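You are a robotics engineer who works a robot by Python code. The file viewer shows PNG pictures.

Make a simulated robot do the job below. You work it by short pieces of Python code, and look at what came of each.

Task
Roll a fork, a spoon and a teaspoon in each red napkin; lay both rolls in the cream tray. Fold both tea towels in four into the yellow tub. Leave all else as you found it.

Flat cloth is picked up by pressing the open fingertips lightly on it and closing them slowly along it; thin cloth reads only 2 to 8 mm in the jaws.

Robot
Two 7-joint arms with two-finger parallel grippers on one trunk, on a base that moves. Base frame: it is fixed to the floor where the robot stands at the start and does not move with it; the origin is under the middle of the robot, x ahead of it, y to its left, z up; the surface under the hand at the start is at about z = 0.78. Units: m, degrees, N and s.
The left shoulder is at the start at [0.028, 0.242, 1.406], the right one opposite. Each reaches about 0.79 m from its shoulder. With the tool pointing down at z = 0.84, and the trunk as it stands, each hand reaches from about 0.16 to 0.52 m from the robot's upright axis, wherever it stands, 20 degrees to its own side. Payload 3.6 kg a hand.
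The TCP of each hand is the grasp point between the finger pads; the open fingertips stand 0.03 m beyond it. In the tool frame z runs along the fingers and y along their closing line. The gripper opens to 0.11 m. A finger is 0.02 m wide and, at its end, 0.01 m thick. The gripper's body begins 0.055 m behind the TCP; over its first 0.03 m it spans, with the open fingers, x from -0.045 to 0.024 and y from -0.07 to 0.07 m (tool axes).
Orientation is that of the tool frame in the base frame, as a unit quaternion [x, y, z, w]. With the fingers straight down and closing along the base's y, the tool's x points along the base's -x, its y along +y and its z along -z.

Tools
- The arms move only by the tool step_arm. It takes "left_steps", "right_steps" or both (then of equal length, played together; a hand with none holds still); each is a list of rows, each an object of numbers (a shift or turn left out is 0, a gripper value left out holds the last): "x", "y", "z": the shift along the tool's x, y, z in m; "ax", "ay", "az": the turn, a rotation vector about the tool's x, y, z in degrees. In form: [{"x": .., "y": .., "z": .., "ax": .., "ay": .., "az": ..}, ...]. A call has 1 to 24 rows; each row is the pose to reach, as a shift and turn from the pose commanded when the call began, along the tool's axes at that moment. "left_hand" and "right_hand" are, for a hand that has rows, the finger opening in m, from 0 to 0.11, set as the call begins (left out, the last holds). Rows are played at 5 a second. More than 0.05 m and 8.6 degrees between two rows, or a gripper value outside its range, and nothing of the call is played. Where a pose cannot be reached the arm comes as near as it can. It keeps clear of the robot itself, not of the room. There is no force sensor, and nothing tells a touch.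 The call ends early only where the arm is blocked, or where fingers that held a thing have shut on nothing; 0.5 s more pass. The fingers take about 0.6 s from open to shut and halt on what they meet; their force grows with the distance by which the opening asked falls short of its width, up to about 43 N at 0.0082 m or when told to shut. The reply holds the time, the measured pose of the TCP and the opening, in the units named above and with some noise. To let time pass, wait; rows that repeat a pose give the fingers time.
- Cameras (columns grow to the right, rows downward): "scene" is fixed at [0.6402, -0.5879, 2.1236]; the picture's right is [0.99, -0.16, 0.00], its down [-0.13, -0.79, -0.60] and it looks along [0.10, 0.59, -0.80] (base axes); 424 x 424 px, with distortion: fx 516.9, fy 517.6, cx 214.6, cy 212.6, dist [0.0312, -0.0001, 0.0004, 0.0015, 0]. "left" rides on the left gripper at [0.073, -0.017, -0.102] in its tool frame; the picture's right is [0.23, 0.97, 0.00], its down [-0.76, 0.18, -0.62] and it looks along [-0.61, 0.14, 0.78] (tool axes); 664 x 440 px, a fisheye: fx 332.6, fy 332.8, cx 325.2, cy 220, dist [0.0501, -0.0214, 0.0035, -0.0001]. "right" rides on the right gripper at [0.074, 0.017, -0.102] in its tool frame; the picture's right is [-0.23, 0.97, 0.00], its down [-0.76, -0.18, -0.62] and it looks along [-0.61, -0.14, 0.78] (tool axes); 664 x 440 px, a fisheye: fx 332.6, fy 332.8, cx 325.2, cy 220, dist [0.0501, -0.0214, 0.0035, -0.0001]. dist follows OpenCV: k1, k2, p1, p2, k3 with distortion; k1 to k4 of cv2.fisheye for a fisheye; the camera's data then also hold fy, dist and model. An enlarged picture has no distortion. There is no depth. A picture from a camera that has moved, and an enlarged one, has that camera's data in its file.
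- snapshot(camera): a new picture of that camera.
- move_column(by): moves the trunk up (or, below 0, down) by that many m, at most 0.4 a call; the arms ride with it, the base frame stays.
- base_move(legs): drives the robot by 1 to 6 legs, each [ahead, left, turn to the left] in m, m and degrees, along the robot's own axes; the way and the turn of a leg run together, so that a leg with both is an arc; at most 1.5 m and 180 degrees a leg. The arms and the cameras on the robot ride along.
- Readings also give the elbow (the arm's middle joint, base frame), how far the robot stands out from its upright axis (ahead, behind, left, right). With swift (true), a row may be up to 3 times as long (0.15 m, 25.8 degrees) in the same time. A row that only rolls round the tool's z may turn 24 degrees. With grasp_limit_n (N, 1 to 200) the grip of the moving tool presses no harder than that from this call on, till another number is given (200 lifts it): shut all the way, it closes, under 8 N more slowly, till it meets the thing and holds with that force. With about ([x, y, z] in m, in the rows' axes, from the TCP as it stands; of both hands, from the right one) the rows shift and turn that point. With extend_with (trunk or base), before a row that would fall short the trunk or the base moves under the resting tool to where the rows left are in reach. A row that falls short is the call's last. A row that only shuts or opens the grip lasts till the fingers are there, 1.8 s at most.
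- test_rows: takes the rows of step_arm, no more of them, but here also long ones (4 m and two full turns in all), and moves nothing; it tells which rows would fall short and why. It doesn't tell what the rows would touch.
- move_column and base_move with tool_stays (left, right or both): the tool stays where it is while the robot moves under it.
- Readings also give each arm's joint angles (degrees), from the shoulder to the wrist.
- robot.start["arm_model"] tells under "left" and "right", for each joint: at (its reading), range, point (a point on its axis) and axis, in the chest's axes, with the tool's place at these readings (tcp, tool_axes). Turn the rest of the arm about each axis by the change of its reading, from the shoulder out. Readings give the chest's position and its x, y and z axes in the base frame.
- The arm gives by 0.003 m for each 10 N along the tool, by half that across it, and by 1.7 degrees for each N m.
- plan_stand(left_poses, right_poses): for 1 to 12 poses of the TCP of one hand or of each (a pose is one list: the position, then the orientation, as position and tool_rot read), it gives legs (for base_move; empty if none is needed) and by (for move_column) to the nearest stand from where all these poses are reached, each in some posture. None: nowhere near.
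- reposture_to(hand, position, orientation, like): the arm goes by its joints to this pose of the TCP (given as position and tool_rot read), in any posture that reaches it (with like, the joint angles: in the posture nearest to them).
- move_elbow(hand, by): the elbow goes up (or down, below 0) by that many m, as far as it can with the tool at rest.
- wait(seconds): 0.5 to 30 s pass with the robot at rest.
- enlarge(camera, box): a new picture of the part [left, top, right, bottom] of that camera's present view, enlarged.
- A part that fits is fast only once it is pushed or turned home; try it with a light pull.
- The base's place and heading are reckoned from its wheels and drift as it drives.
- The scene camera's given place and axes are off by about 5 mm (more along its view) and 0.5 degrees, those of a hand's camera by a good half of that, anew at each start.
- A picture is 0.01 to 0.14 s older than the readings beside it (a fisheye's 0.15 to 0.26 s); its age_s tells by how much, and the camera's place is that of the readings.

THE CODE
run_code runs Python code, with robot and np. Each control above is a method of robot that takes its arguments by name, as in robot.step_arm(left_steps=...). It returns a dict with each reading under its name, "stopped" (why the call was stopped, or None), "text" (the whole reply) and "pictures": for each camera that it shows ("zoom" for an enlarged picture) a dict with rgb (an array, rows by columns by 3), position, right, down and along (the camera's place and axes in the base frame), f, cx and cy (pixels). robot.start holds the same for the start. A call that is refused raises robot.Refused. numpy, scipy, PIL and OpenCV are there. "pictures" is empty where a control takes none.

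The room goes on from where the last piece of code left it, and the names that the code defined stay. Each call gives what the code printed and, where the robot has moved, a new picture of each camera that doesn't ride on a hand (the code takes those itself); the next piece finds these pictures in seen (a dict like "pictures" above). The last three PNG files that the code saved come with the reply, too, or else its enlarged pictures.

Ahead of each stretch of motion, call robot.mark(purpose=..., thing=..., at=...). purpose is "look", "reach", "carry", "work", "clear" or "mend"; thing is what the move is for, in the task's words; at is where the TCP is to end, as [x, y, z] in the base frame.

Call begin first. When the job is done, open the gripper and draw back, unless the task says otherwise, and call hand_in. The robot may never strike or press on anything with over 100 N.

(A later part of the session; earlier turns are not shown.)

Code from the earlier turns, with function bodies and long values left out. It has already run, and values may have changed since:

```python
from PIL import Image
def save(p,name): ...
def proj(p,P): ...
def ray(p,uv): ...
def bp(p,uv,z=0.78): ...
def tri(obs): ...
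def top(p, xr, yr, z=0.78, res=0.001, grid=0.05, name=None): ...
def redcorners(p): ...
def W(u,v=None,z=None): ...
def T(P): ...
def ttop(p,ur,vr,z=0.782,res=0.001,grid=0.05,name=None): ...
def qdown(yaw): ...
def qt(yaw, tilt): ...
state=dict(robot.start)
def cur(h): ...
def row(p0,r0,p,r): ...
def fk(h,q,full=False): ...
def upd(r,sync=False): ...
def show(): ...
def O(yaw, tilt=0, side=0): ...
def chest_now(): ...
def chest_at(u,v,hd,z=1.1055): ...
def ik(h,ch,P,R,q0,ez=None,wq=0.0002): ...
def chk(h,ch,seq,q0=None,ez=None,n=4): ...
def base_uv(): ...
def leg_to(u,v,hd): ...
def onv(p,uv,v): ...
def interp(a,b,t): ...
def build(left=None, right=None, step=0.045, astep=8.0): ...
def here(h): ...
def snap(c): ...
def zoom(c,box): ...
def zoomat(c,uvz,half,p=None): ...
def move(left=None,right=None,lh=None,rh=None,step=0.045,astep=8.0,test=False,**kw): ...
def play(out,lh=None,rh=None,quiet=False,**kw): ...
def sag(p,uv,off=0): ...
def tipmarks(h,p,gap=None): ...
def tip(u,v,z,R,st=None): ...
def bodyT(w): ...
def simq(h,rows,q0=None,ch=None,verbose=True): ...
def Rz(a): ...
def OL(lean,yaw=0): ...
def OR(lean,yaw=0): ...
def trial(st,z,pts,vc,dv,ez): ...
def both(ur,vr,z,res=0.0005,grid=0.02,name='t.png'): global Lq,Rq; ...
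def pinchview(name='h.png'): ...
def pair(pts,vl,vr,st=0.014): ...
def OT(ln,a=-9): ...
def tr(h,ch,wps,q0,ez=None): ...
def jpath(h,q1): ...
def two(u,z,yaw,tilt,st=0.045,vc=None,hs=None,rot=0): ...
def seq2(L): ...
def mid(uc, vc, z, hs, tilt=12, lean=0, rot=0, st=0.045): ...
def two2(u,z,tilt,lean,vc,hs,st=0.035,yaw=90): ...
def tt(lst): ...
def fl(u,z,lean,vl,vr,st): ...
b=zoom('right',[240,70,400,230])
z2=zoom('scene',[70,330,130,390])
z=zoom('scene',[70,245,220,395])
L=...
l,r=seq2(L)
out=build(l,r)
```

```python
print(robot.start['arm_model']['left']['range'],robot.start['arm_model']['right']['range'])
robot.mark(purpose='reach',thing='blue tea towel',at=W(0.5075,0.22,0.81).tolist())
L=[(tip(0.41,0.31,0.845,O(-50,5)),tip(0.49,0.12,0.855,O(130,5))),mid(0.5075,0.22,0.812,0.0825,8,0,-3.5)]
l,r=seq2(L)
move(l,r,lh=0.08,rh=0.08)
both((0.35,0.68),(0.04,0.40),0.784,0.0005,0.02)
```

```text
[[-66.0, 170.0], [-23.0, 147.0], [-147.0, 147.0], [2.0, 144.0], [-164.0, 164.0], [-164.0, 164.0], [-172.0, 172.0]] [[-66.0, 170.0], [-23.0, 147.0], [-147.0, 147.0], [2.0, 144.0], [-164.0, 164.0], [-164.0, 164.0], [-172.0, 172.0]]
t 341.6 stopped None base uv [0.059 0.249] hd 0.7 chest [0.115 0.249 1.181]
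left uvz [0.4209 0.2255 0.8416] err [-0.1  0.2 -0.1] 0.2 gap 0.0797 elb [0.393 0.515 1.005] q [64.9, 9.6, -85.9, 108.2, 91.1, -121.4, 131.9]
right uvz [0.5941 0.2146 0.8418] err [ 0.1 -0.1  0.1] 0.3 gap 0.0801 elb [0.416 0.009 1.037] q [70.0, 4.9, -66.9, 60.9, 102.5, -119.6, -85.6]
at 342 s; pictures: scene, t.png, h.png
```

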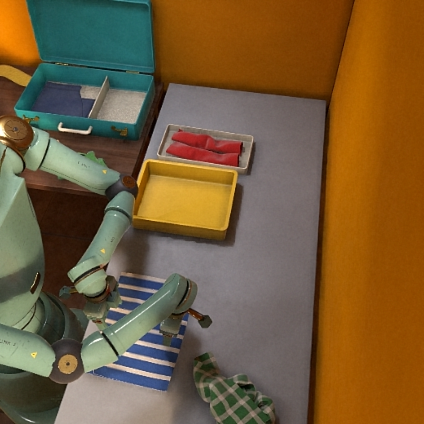

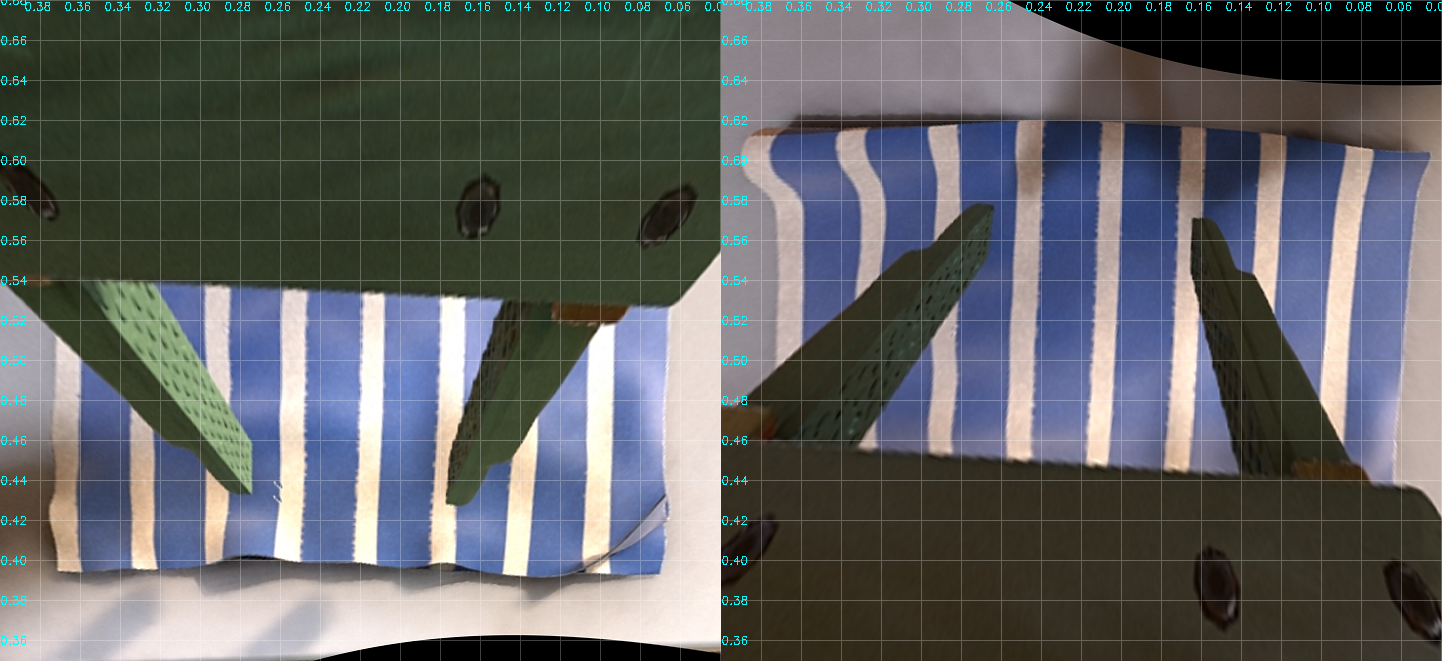

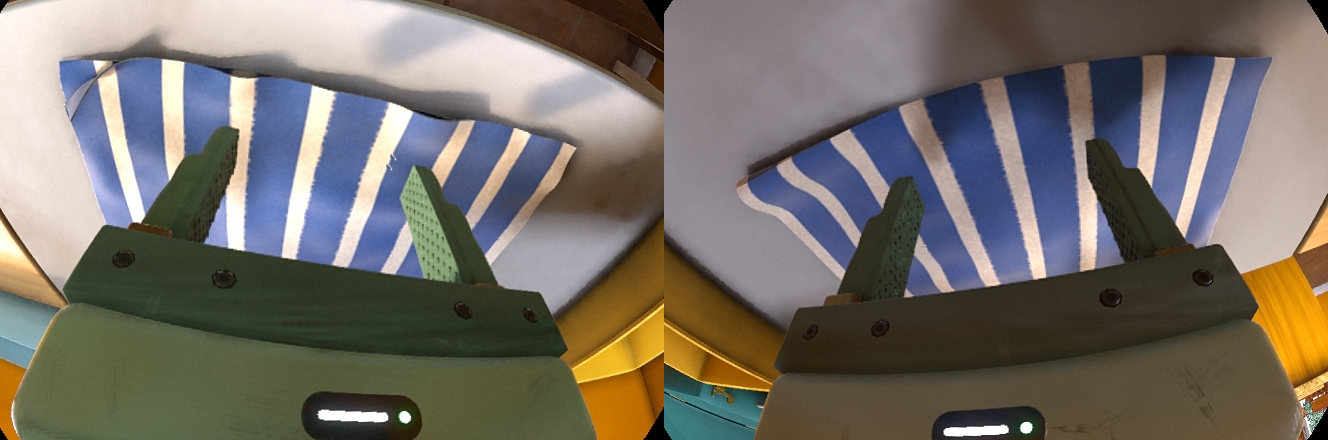

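```python
Rl=Rz(-3)*O(0,4); Rr=Rz(-3)*O(180,4)
move([tip(0.424,0.222,0.790,Rl,0.02),tip(0.424,0.222,0.7808,Rl,0.005)],[tip(0.59,0.2145,0.790,Rr,0.02),tip(0.59,0.2145,0.7812,Rr,0.005)])
both((0.35,0.68),(0.04,0.40),0.784,0.0005,0.02)
```

```text
t 342.8 stopped None base uv [0.059 0.249] hd 0.7 chest [0.114 0.249 1.181]
left uvz [0.422 0.222 0.813] err [ 0.  -0.1  2.3] 0.3 gap 0.0797 elb [0.383 0.511 0.991] q [61.7, 8.7, -85.4, 102.1, 89.1, -117.6, 125.9]
right uvz [0.5928 0.2146 0.8146] err [0.7 0.2 3.5] 0.3 gap 0.0801 elb [0.407 0.003 1.021] q [66.5, 5.9, -67.6, 63.3, 93.5, -112.8, -88.8]
at 343 s; pictures: scene, t.png, h.png
```

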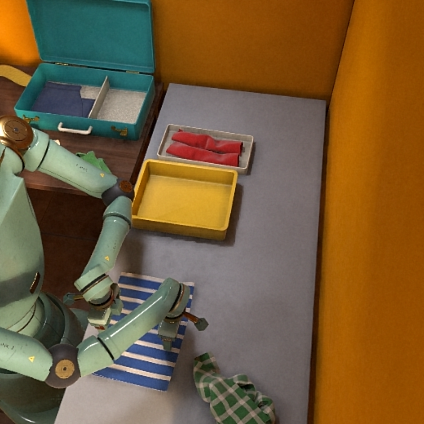

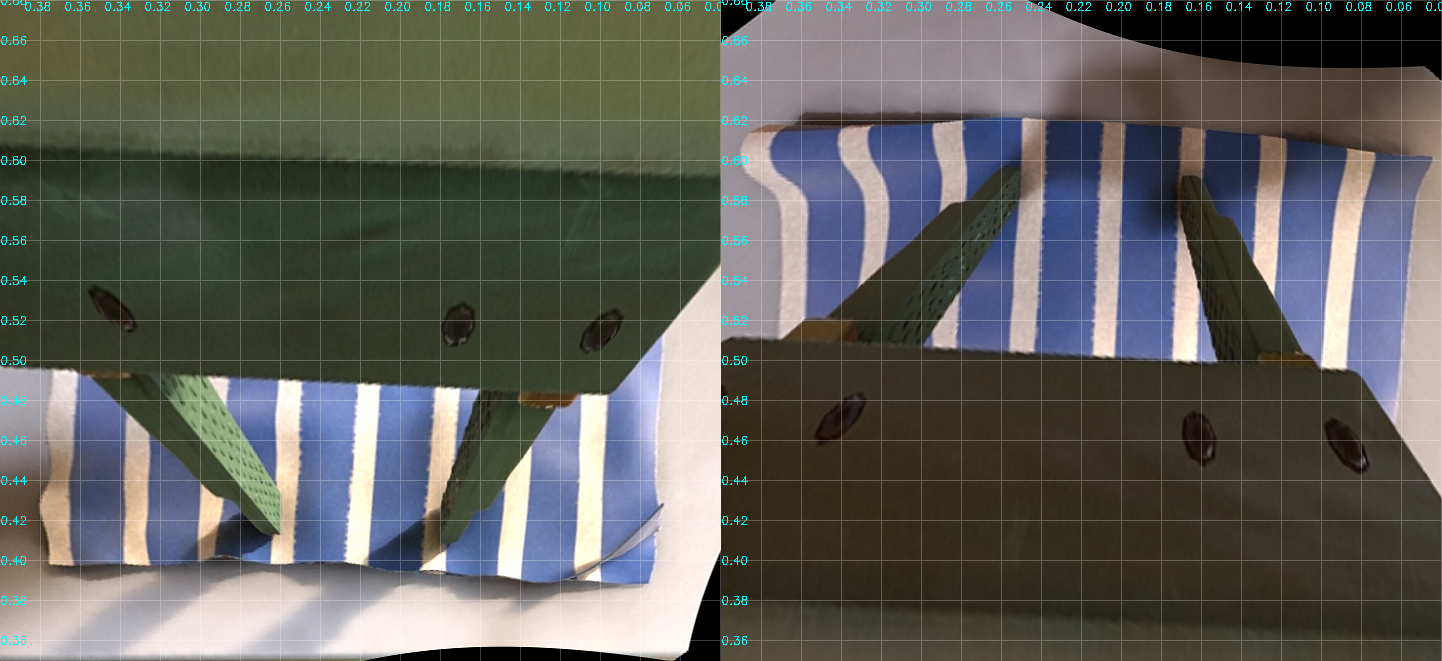

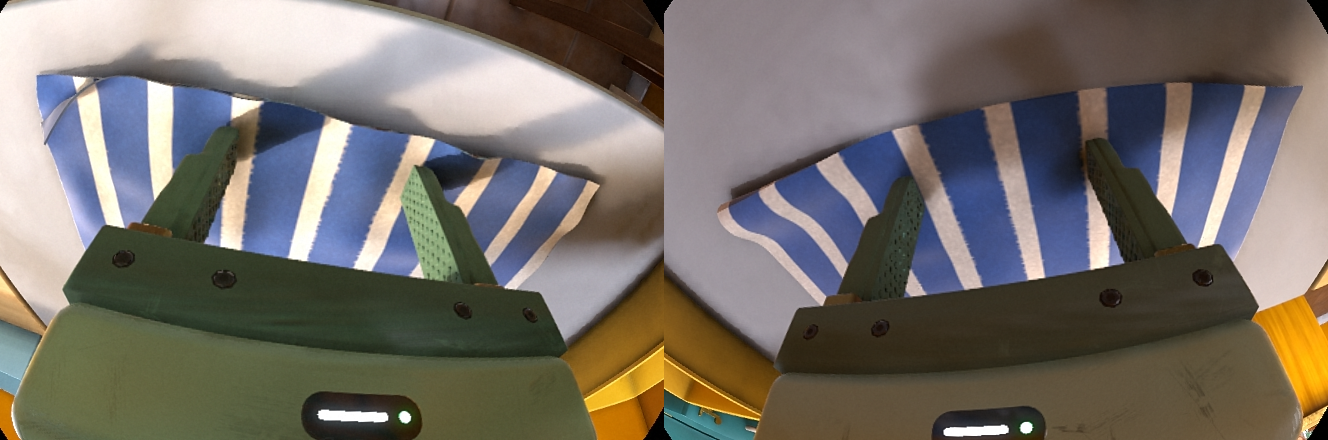

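```python
r=upd(robot.step_arm(left_steps=[{}],right_steps=[{}],left_hand=0.0,right_hand=0.0,grasp_limit_n=7.5)); show()
both((0.35,0.68),(0.04,0.40),0.784,0.0005,0.02)
```

```text
t 348.2 stopped None base uv [0.059 0.249] hd 0.7 chest [0.114 0.249 1.181]
left uvz [0.4221 0.2225 0.813 ] err [0.2 0.4 2.3] 0.5 gap 0.007 elb [0.383 0.512 0.991] q [61.6, 8.9, -85.4, 102.4, 88.8, -117.3, 125.4]
right uvz [0.5926 0.2143 0.8147] err [ 0.6 -0.1  3.6] 0.1 gap 0.006 elb [0.407 0.003 1.021] q [66.6, 5.9, -67.5, 63.2, 93.8, -113.1, -88.7]
at 348 s; pictures: scene, t.png, h.png
```

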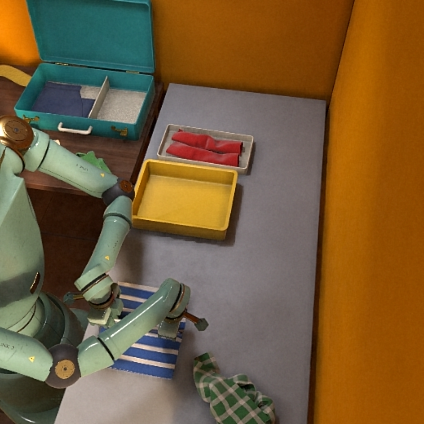

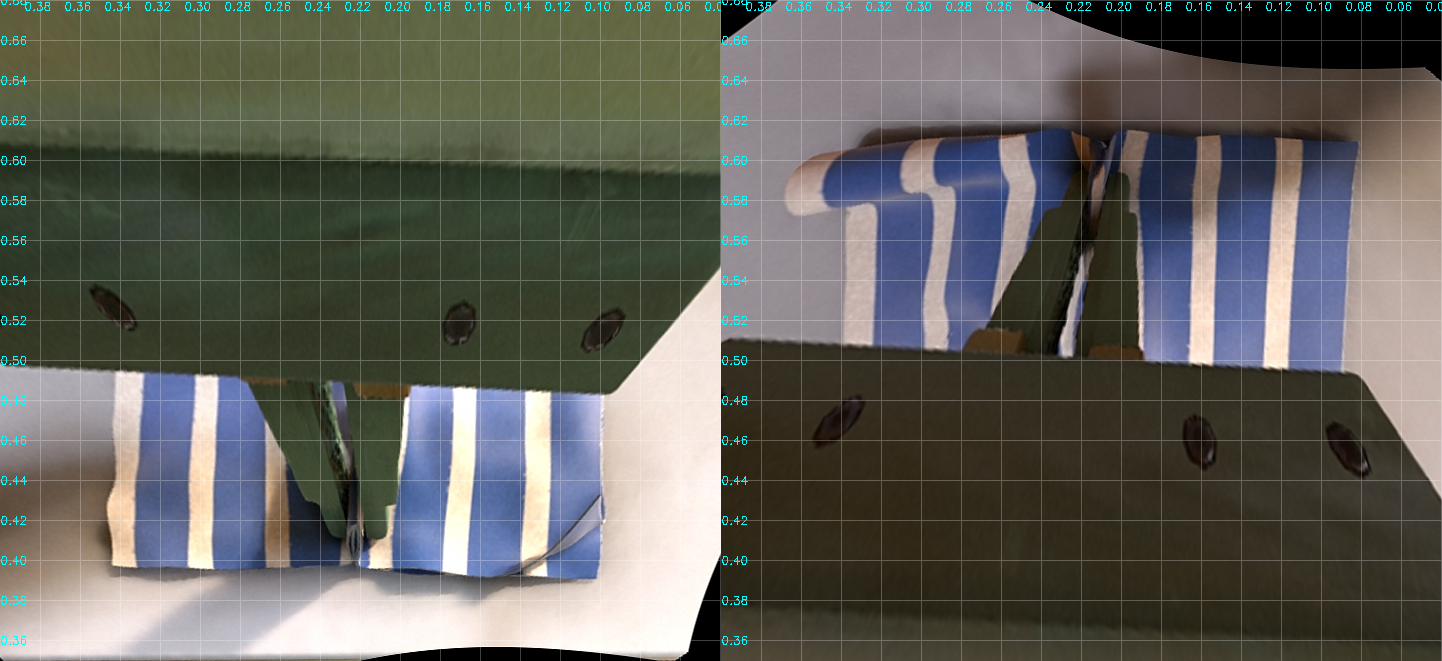

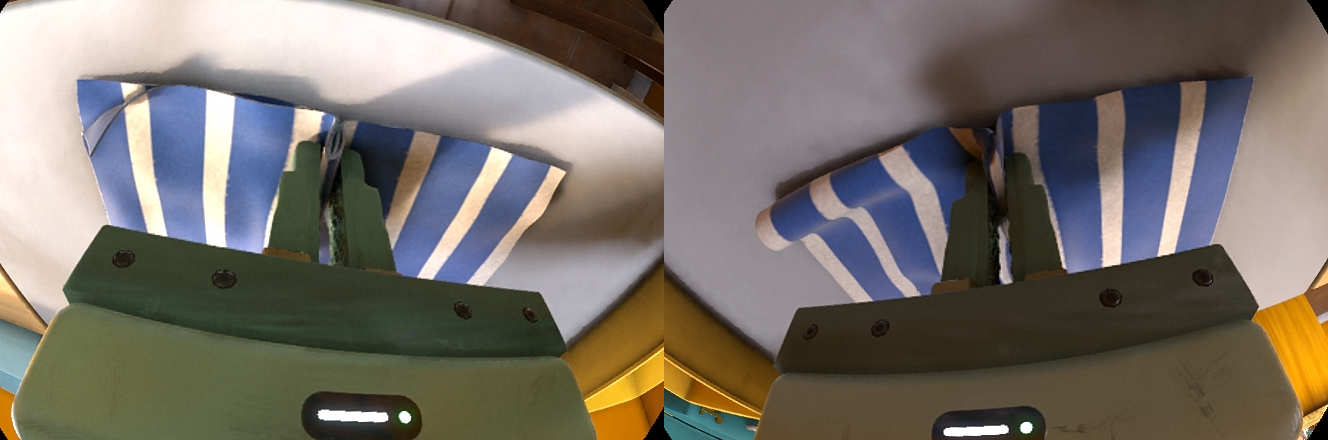

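```python
def pre(w,b1):
    # pose that, riding with the base to stand b1, becomes w
    b0=base_uv(); a=np.radians(b0[2]-b1[2]); Rm=np.array([[np.cos(a),-np.sin(a)],[np.sin(a),np.cos(a)]])
    p=np.array(w[0],float); p[:2]=b0[:2]+Rm@(p[:2]-np.array(b1[:2]))
    return (p,Rz(np.degrees(a))*w[1])+tuple(w[2:])
HS2=0.083
for b1 in [(0.13,0.39,40),(0.12,0.40,30),(0.13,0.40,35)]:
    print(b1)
    ch=chest_at(*b1,1.181)
    seq=[mid(0.537,0.735,1.0,HS2,4,0),mid(0.537,0.745,0.91,HS2,4,0),mid(0.537,0.70,0.85,HS2,4,10),mid(0.537,0.635,0.805,HS2,4,18),mid(0.537,0.59,0.86,HS2,4,10)]
    for i,h in enumerate(('left','right')):
        tr(h,ch,[s[i] for s in seq],state[h+'_joint angles'])
    print([pre(seq[0][i],b1)[0].round(3) for i in (0,1)])
```

```text
(0.13, 0.39, 40)
l [0.45 0.74 1.03] err 0.000 0 d 0.418 [  89.   21.  -69.  103.  131. -134.   88.] [0.21 0.89 1.13]
l [0.45 0.74 0.94] err 0.000 0 d 0.421 [  73.   21.  -66.  103.  113. -131.   80.] [0.19 0.87 1.05]
l [0.45 0.69 0.88] err 0.000 0 d 0.418 [  69.   14.  -76.  103.  100. -133.   89.] [0.21 0.84 1.02]
l [0.45 0.63 0.83] err 0.000 0 d 0.438 [  66.    3.  -87.   98.   93. -136.  101.] [0.25 0.78 1.  ]
l [0.45 0.58 0.89] err 0.000 0 d 0.421 [  72.   -0.  -84.  103.  106. -137.  108.] [0.27 0.78 1.03]
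r [0.62 0.74 1.03] err 0.000 0 d 0.559 [  96.    6.  -72.   55.  126. -128.  -46.] [0.59 0.45 1.17]
r [0.62 0.74 0.94] err 0.000 0 d 0.568 [  87.    3.  -72.   50.  112. -117.  -57.] [0.58 0.46 1.12]
r [0.62 0.69 0.88] err 0.000 0 d 0.509 [  75.   20.  -69.   76.  100. -102.  -58.] [0.61 0.37 1.06]
r [0.62 0.63 0.83] err 0.000 0 d 0.454 [ 62.  35. -66.  94.  89. -88. -64.] [0.62 0.28 1.02]
r [0.62 0.58 0.89] err 0.000 0 d 0.424 [  71.   41.  -69.  102.  103. -102.  -53.] [0.64 0.26 1.06]
[array([0.527, 0.312, 1.03 ]), array([0.658, 0.204, 1.03 ])]
(0.12, 0.4, 30)
l [0.45 0.74 1.03] err 0.000 0 d 0.381 [  89.   34.  -69.  113.  132. -132.   94.] [0.23 0.92 1.14]
l [0.45 0.74 0.94] err 0.000 0 d 0.384 [  73.   34.  -66.  112.  115. -128.   86.] [0.21 0.91 1.06]
l [0.45 0.69 0.88] err 0.000 0 d 0.386 [  70.   25.  -77.  112.  102. -131.   97.] [0.24 0.87 1.03]
l [0.45 0.63 0.83] err 0.000 0 d 0.412 [  68.   11.  -89.  105.   97. -136.  111.] [0.28 0.81 1.01]
l [0.45 0.58 0.89] err 0.000 0 d 0.395 [  74.    9.  -85.  109.  109. -135.  116.] [0.31 0.81 1.04]
r [0.62 0.74 1.03] err 0.000 0 d 0.600 [  98.  -18.  -58.   22.  108. -127.  -67.] [0.5  0.48 1.18]
r [0.62 0.74 0.94] err 0.003 1 d 0.603 [  94.  -22.  -81.   12.  115. -106.  -83.] [0.48 0.49 1.15]
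r [0.62 0.69 0.88] err 0.000 0 d 0.550 [ 84.   6. -83.  59. 106. -92. -71.] [0.57 0.38 1.09]
r [0.62 0.63 0.83] err 0.000 0 d 0.495 [ 75.  23. -82.  81.  95. -79. -73.] [0.59 0.28 1.05]
r [0.62 0.58 0.89] err 0.000 0 d 0.467 [ 84.  28. -85.  90. 107. -92. -62.] [0.61 0.26 1.1 ]
[array([0.512, 0.379, 1.03 ]), array([0.661, 0.295, 1.03 ])]
(0.13, 0.4, 35)
l [0.45 0.74 1.03] err 0.000 0 d 0.393 [  89.   28.  -69.  110.  132. -133.   93.] [0.22 0.91 1.13]
l [0.45 0.74 0.94] err 0.000 0 d 0.396 [  73.   28.  -67.  109.  114. -129.   84.] [0.2  0.9  1.06]
l [0.45 0.69 0.88] err 0.000 0 d 0.397 [  70.   19.  -78.  109.  102. -132.   95.] [0.23 0.86 1.03]
l [0.45 0.63 0.83] err 0.000 0 d 0.422 [  68.    7.  -89.  102.   96. -136.  108.] [0.27 0.8  1.01]
l [0.45 0.58 0.89] err 0.000 0 d 0.405 [  74.    4.  -86.  107.  108. -136.  114.] [0.29 0.8  1.04]
r [0.62 0.74 1.03] err 0.000 0 d 0.573 [  96.   -2.  -68.   47.  123. -130.  -50.] [0.57 0.46 1.16]
r [0.62 0.74 0.94] err 0.000 0 d 0.582 [  88.   -5.  -70.   41.  109. -117.  -62.] [0.55 0.47 1.12]
r [0.62 0.69 0.88] err 0.000 0 d 0.523 [  75.   13.  -69.   71.   98. -103.  -61.] [0.59 0.38 1.05]
r [0.62 0.63 0.83] err 0.000 0 d 0.467 [ 62.  29. -65.  90.  89. -90. -67.] [0.6  0.28 1.01]
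r [0.62 0.58 0.89] err 0.000 0 d 0.438 [  71.   34.  -69.   98.  103. -105.  -54.] [0.62 0.26 1.05]
[array([0.514, 0.344, 1.03 ]), array([0.654, 0.248, 1.03 ])]
at 348 s; pictures: none, as the robot has not moved
```

```python
robot.mark(purpose='carry',thing='blue tea towel',at=W(0.537,0.635,0.83).tolist())
r=upd(robot.step_arm(left_steps=[{}],right_steps=[{}],left_hand=0.0,right_hand=0.0,grasp_limit_n=25))
B1=(0.13,0.39,40)
a0=(tip(0.424,0.222,0.80,Rl,0.015),tip(0.59,0.2145,0.80,Rr,0.015))
a1=(tip(0.424,0.222,0.92,Rl,0.03),tip(0.59,0.2145,0.92,Rr,0.03))
a15=mid(0.545,0.235,0.975,HS2,4,0,-20,0.03)
a2=tuple(pre(w,B1) for w in mid(0.537,0.73,1.0,HS2,4,0,0,0.03))
l,r=seq2([a0,a1,a15,a2])
move(l,r)
Lq=snap('left');Rq=snap('right');Image.fromarray(np.hstack([Lq['rgb'],Rq['rgb']])).save('h.png')
z=zoom('scene',[100,220,260,380]); Image.fromarray(z['rgb']).resize((848,848),Image.LANCZOS).save('z.png')
```

```text
t 351.9 stopped None base uv [0.059 0.249] hd 0.7 chest [0.115 0.249 1.181]
left uvz [0.5235 0.3093 1.0293] err [-0.   1.1 -0.6] 0.2 gap 0.0056 elb [0.428 0.577 1.119] q [85.4, 20.4, -66.1, 103.2, 131.1, -138.0, 90.5]
right uvz [0.6564 0.2008 1.0297] err [ 1.1  0.4 -0.2] 0.4 gap 0.0032 elb [0.449 0.009 1.166] q [94.9, 5.0, -71.2, 52.8, 125.7, -128.9, -47.4]
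at 353 s; pictures: scene, h.png, z.png
```

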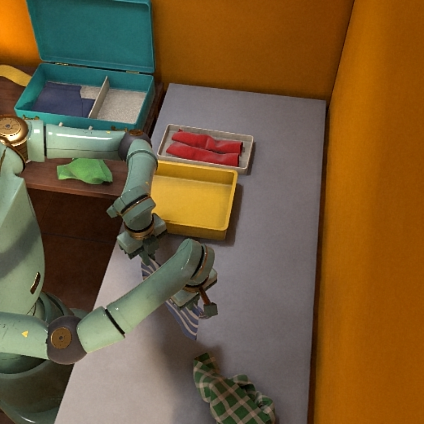

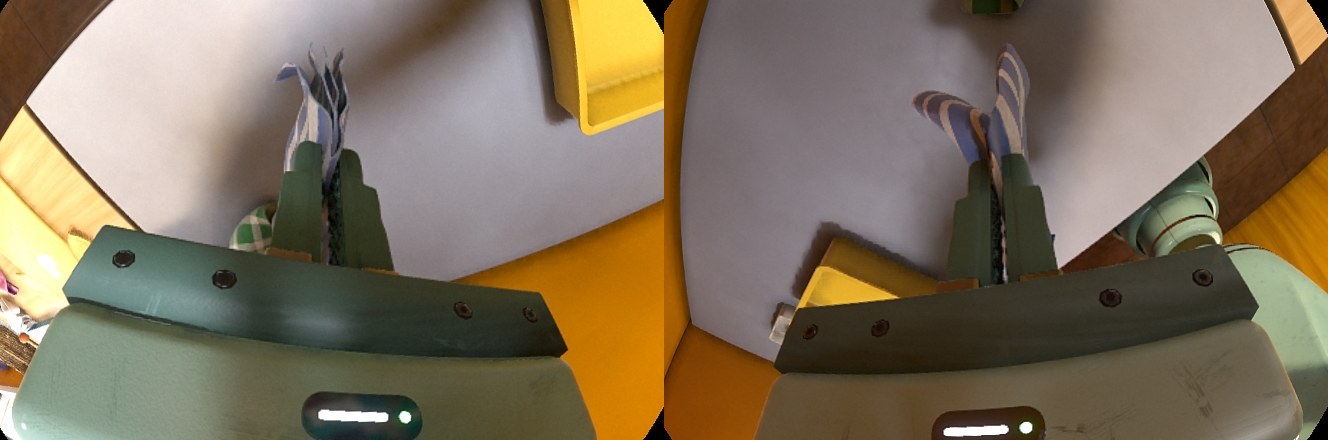

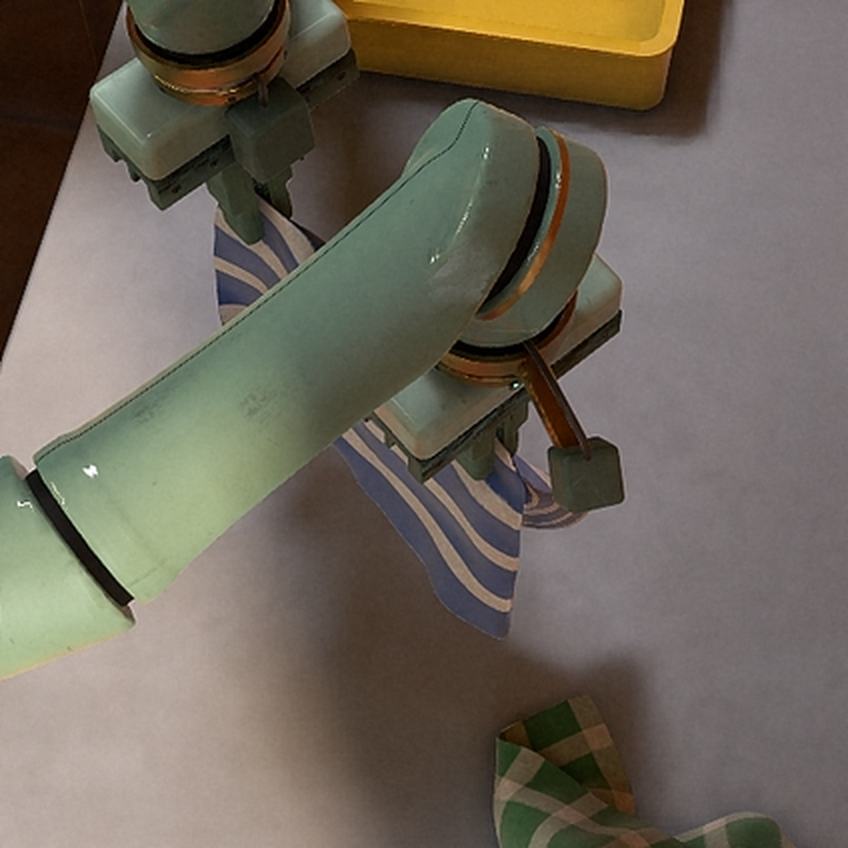

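```python
print(leg_to(*B1))
r=upd(robot.base_move(legs=[leg_to(*B1)]),True); print(r['stopped']); show()
Lq=snap('left');Rq=snap('right');Image.fromarray(np.hstack([Lq['rgb'],Rq['rgb']])).save('h.png')
Image.fromarray(np.hstack([ttop(Lq,(0.33,0.74),(0.48,0.86),0.85,0.0007,0.05),ttop(Rq,(0.33,0.74),(0.48,0.86),0.85,0.0007,0.05)])).save('t.png')
z=zoom('scene',[110,100,270,260]); Image.fromarray(z['rgb']).resize((848,848),Image.LANCZOS).save('z.png')
```

```text
[0.1177913092752448, 0.10954881512320297, 39.3]
None
t 357.2 stopped None base uv [0.136 0.39 ] hd 37.1 chest [0.182 0.421 1.181]
left uvz [0.4731 0.7138 1.0294] err [0. 0. 0.] 0.0 gap 0.0054 elb [0.237 0.871 1.12 ] q [85.4, 20.4, -66.2, 103.2, 131.2, -138.1, 90.5]
right uvz [0.6442 0.706  1.0297] err [0. 0. 0.] 0.0 gap 0.0032 elb [0.594 0.428 1.166] q [94.8, 5.4, -71.1, 53.4, 125.8, -128.8, -47.2]
at 358 s; pictures: scene, h.png, t.png, z.png
```

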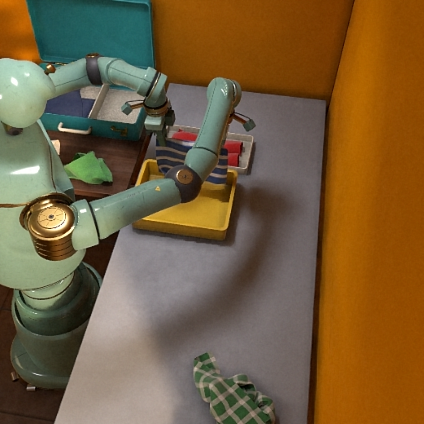

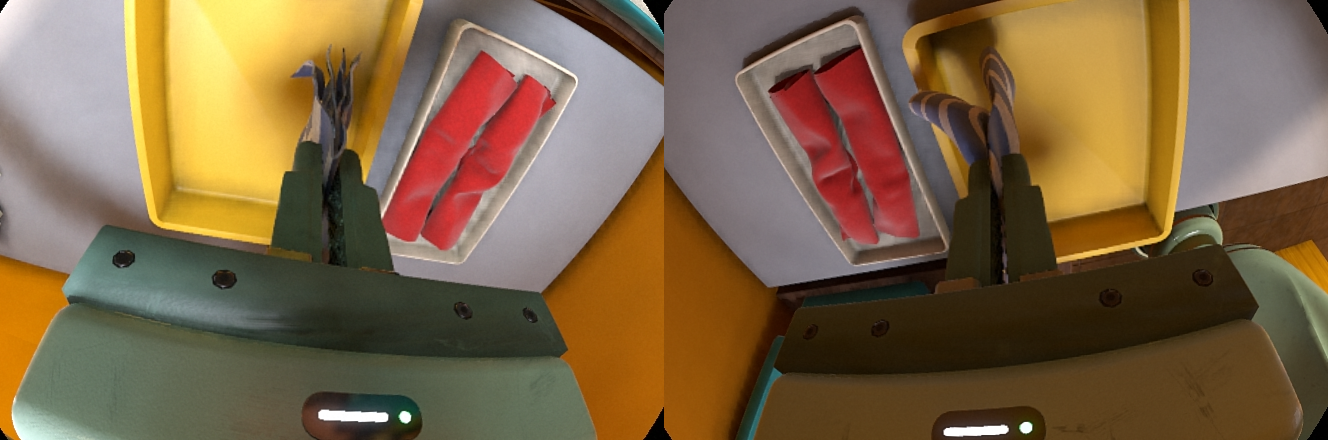

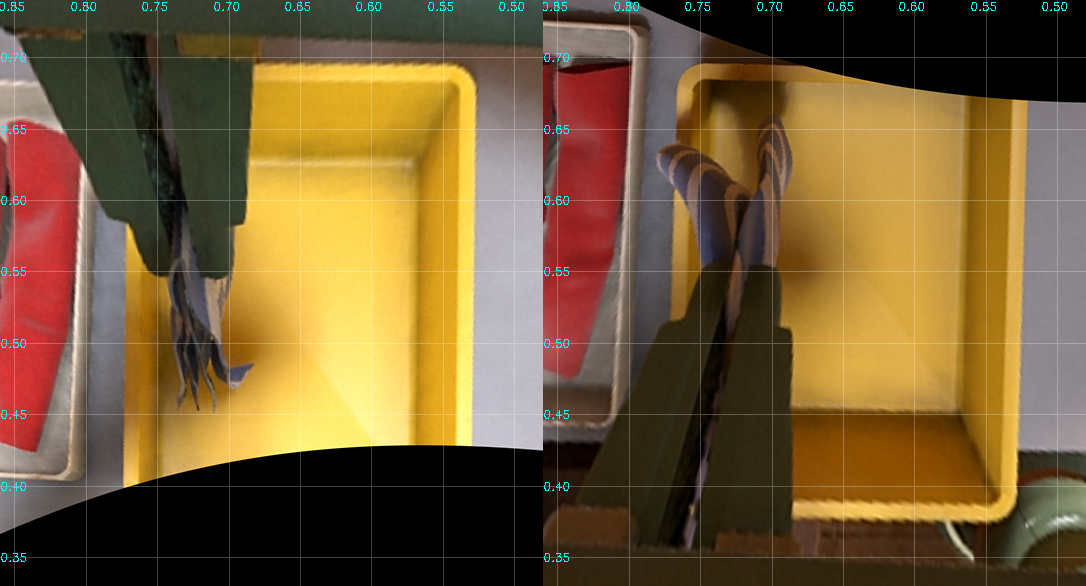

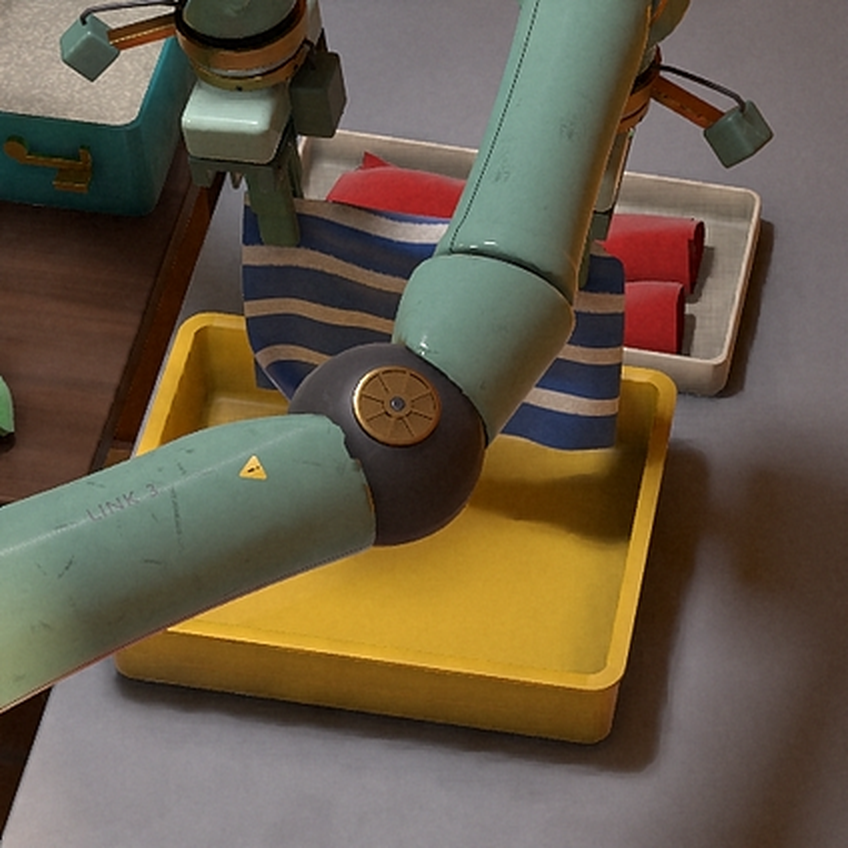

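```python
UC=0.54
L=[mid(UC,0.706,0.975,HS2,4,0,0,0.03),mid(UC,0.708,0.945,HS2,4,0,0,0.025),mid(UC,0.736,0.918,HS2,4,2,0,0.02),mid(UC,0.736,0.903,HS2,4,4,0,0.015),
   mid(UC,0.71,0.888,HS2,4,7,0,0.018),mid(UC,0.672,0.871,HS2,4,10,0,0.018),mid(UC,0.645,0.847,HS2,4,13,0,0.018)]
l,r=seq2(L)
out=build(l,r)
for h in out: simq(h,out[h])
move(l,r)
Lq=snap('left');Rq=snap('right');Image.fromarray(np.hstack([Lq['rgb'],Rq['rgb']])).save('h.png')
Image.fromarray(np.hstack([ttop(Lq,(0.33,0.74),(0.48,0.86),0.79,0.0007,0.05),ttop(Rq,(0.33,0.74),(0.48,0.86),0.79,0.0007,0.05)])).save('t.png')
z=zoom('scene',[110,120,250,260]); Image.fromarray(z['rgb']).resize((848,848),Image.LANCZOS).save('z.png')
```

```text
left pred q [  68.   10.  -81.  106.  103. -139.  103.] elbow [0.251 0.81  1.022] lowest [0.251 0.81  1.022] err 0.000
right pred q [  69.   26.  -68.   87.   98. -100.  -59.] elbow [0.619 0.307 1.044] lowest [0.619 0.307 1.044] err 0.000
t 363.5 stopped None base uv [0.136 0.39 ] hd 37.1 chest [0.182 0.422 1.18 ]
left uvz [0.4549 0.6385 0.8768] err [0.  0.2 0.6] 0.4 gap 0.0054 elb [0.251 0.811 1.022] q [68.1, 10.3, -80.8, 106.3, 102.9, -138.6, 103.0]
right uvz [0.6251 0.6378 0.8763] err [ 0.  -0.5  0.1] 0.3 gap 0.0032 elb [0.618 0.308 1.041] q [68.9, 25.9, -66.9, 87.0, 97.9, -100.9, -58.2]
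at 364 s; pictures: scene, h.png, t.png, z.png
```

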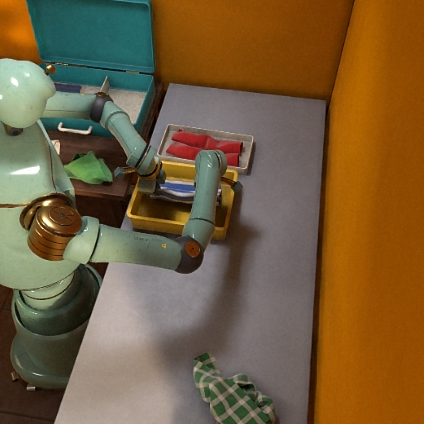

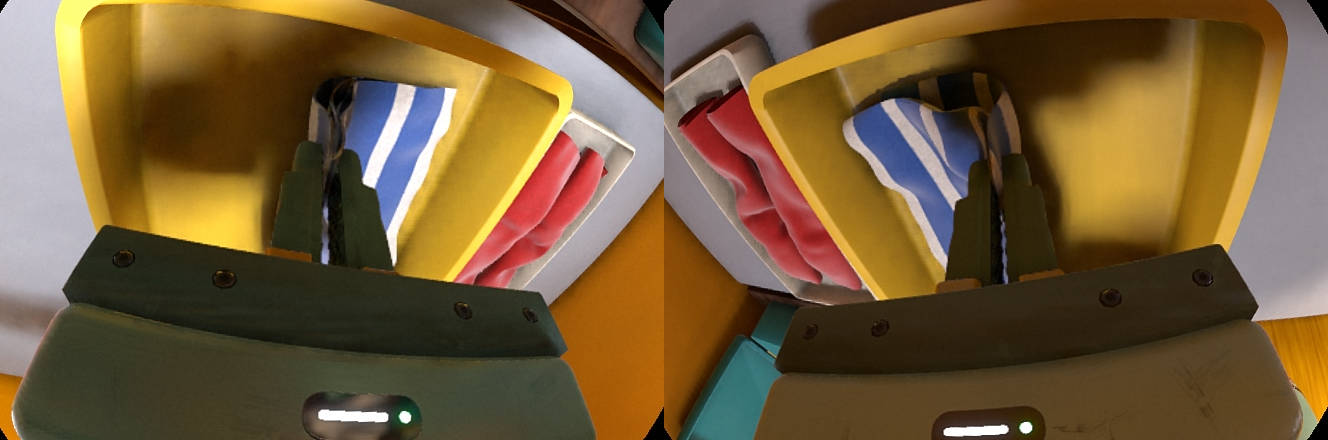

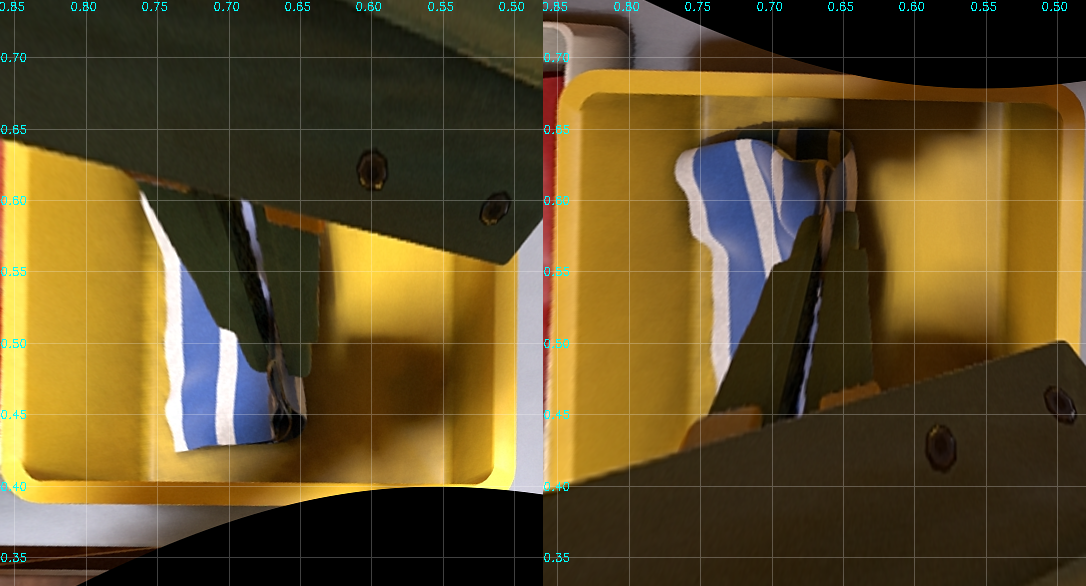

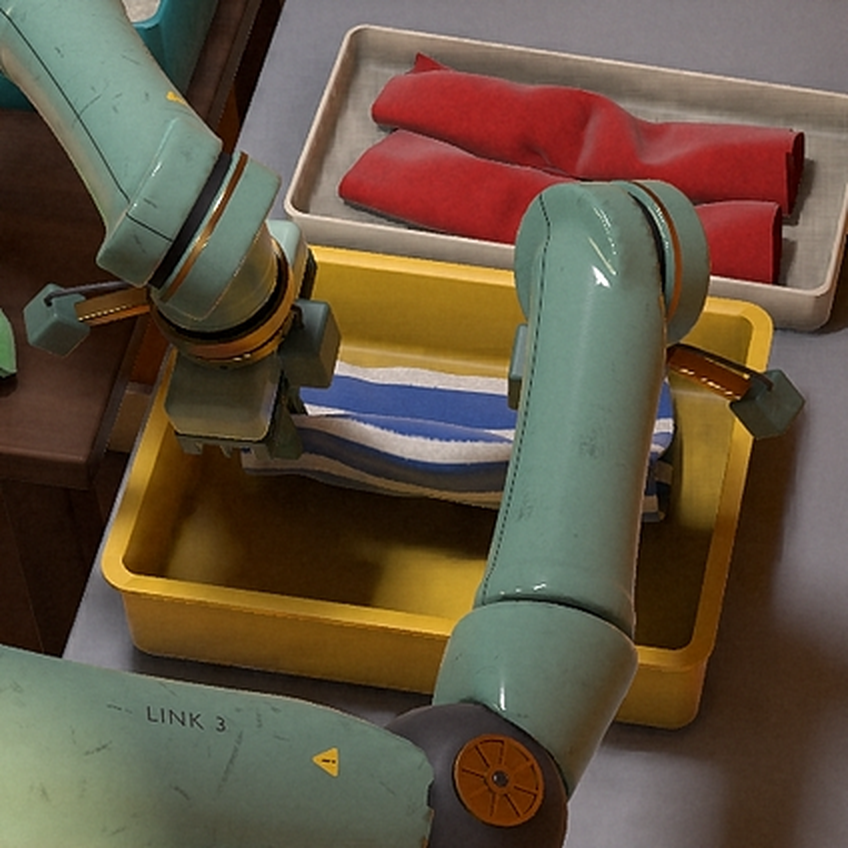

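```python
L=[mid(UC,0.618,0.828,HS2,4,15,0,0.017),mid(UC,0.601,0.808,HS2,4,17,0,0.014)]
l,r=seq2(L); move(l,r,quiet=True)
Lq=snap('left');Rq=snap('right'); A=np.hstack([Lq['rgb'],Rq['rgb']])
robot.mark(purpose='clear',thing='blue tea towel',at=W(0.54,0.57,0.95).tolist())
L=[mid(UC,0.6005,0.8085,HS2,4,17,0,0.02),mid(UC,0.600,0.809,HS2,4,17,0,0.02),mid(UC,0.589,0.826,HS2,4,17,0,0.011),mid(UC,0.577,0.862,HS2,4,15,0,0.014),mid(UC,0.575,0.92,HS2,4,8,0,0.03)]
l,r=seq2(L); move(l,r,lh=0.022,rh=0.022)
Lq=snap('left');Rq=snap('right');Image.fromarray(np.vstack([A,np.hstack([Lq['rgb'],Rq['rgb']])])).save('h.png')
Image.fromarray(np.hstack([ttop(Lq,(0.33,0.74),(0.48,0.86),0.79,0.0007,0.05),ttop(Rq,(0.33,0.74),(0.48,0.86),0.79,0.0007,0.05)])).save('t.png')
z=zoom('scene',[110,120,250,260]); Image.fromarray(z['rgb']).resize((848,848),Image.LANCZOS).save('z.png')
```

```text
t 367.8 stopped None base uv [0.136 0.39 ] hd 37.1 chest [0.183 0.421 1.181]
left uvz [0.4547 0.5702 0.9505] err [-0.2 -0.7  0.9] 0.2 gap 0.0224 elb [0.301 0.792 1.089] q [81.5, 2.1, -82.7, 108.3, 119.4, -136.3, 115.6]
right uvz [0.6244 0.571  0.9497] err [-0.7  0.2  0.1] 0.3 gap 0.0223 elb [0.644 0.258 1.094] q [78.0, 37.3, -69.5, 101.5, 115.0, -112.4, -45.8]
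at 368 s; pictures: scene, h.png, t.png, z.png
```

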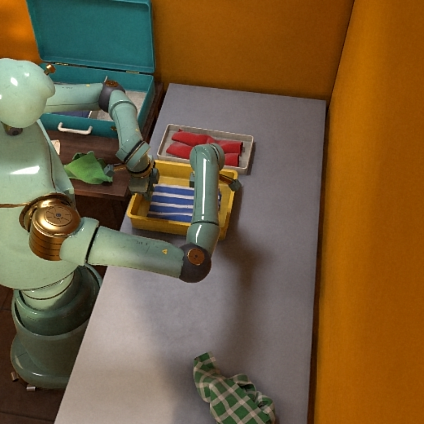

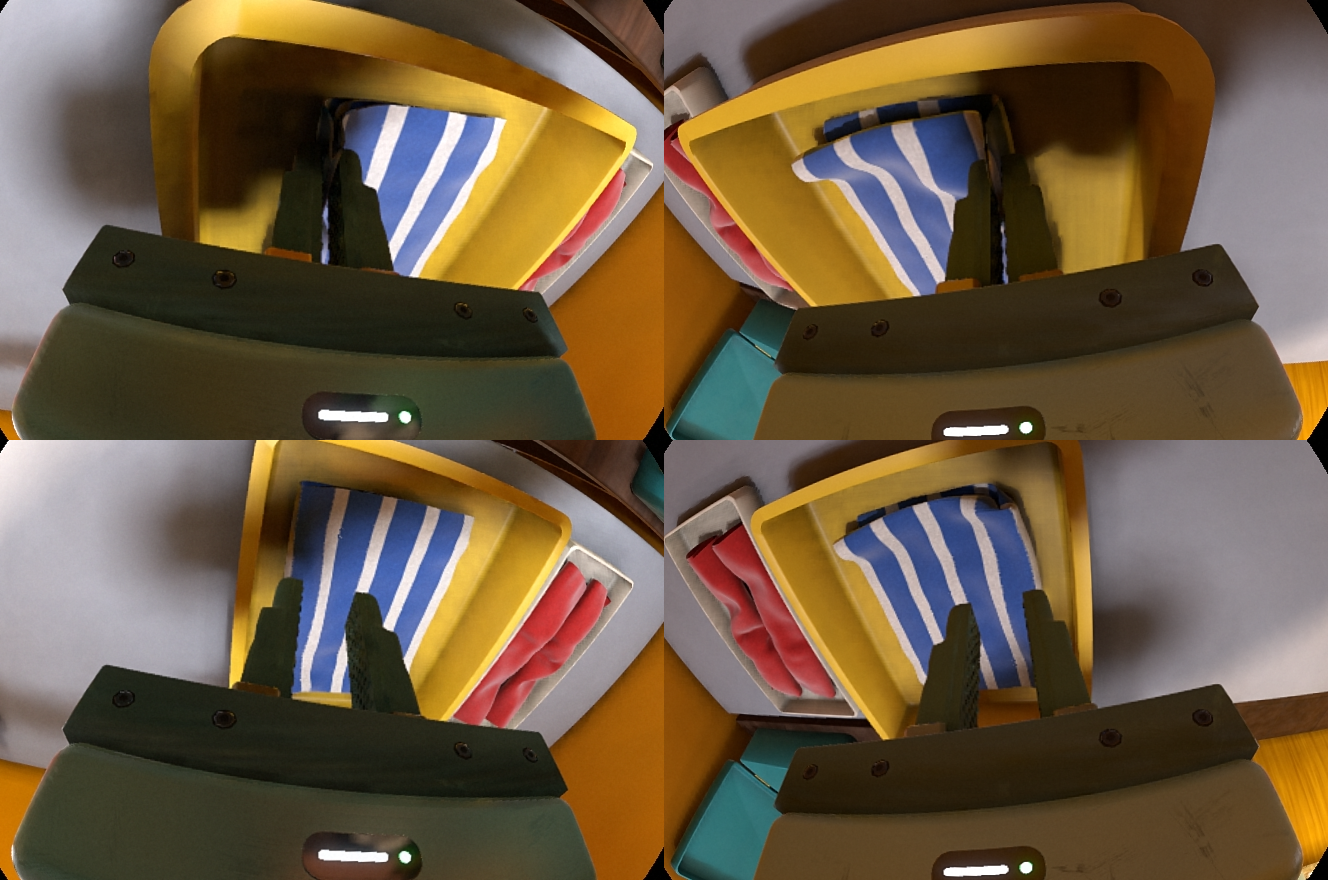

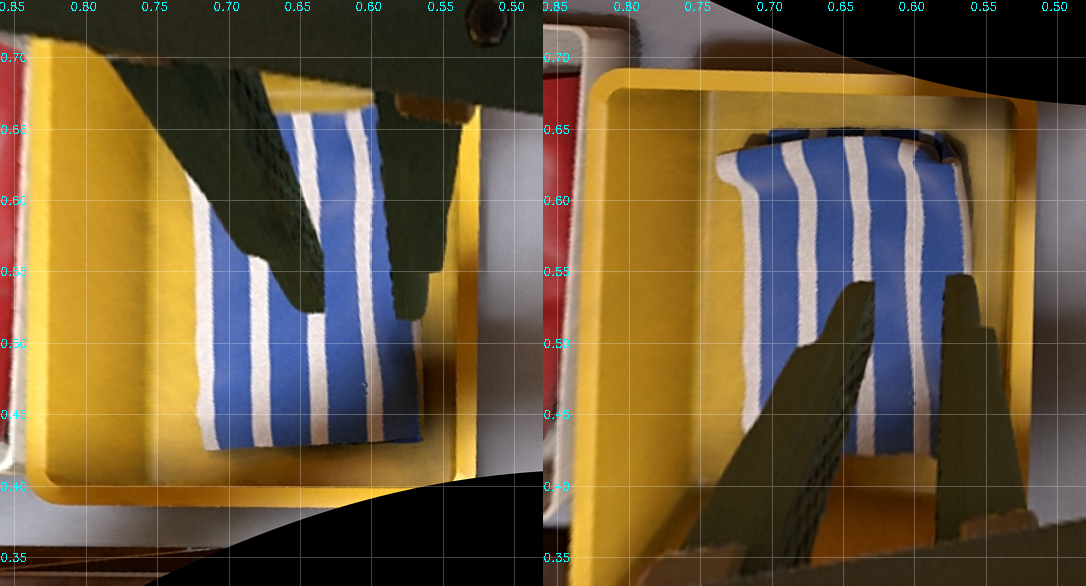

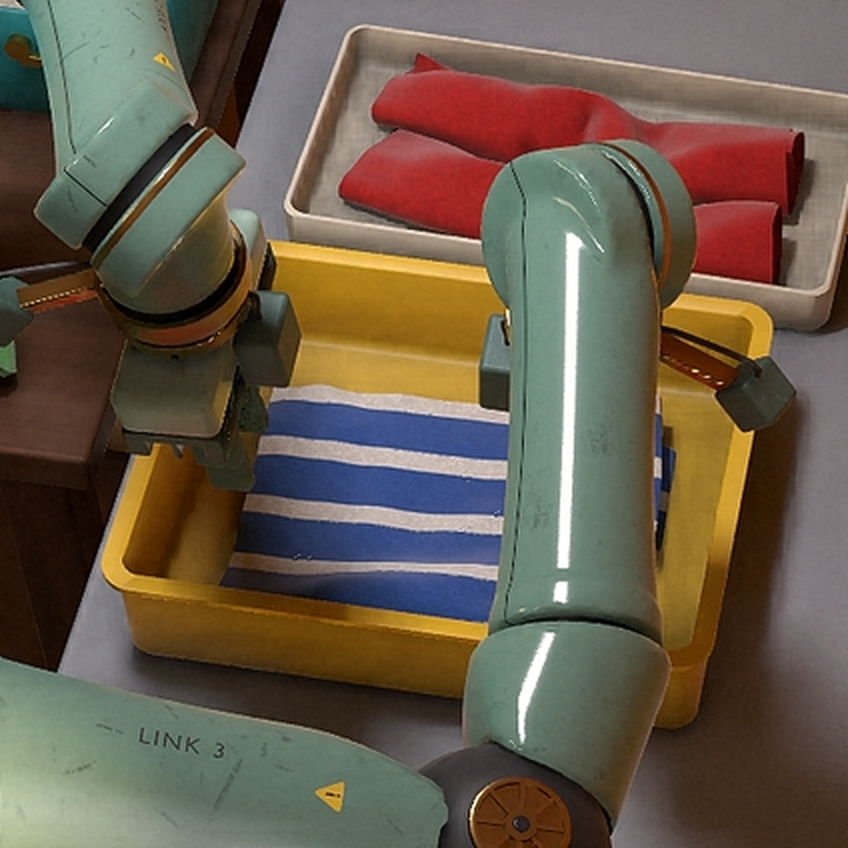

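```python
a=zoom('left',[380,20,500,140]); b=zoom('right',[150,20,390,200])
Image.fromarray(a['rgb']).save('h.png')
G=zoom('scene',[180,324,280,424]); Image.fromarray(G['rgb']).resize((1272,1272),Image.LANCZOS).save('z.png')
ttop(G,(0.62,0.92),(-0.04,0.2),0.79,0.0003,0.02,'t.png')
```

```text
at 368 s; pictures: h.png, z.png, t.png
```

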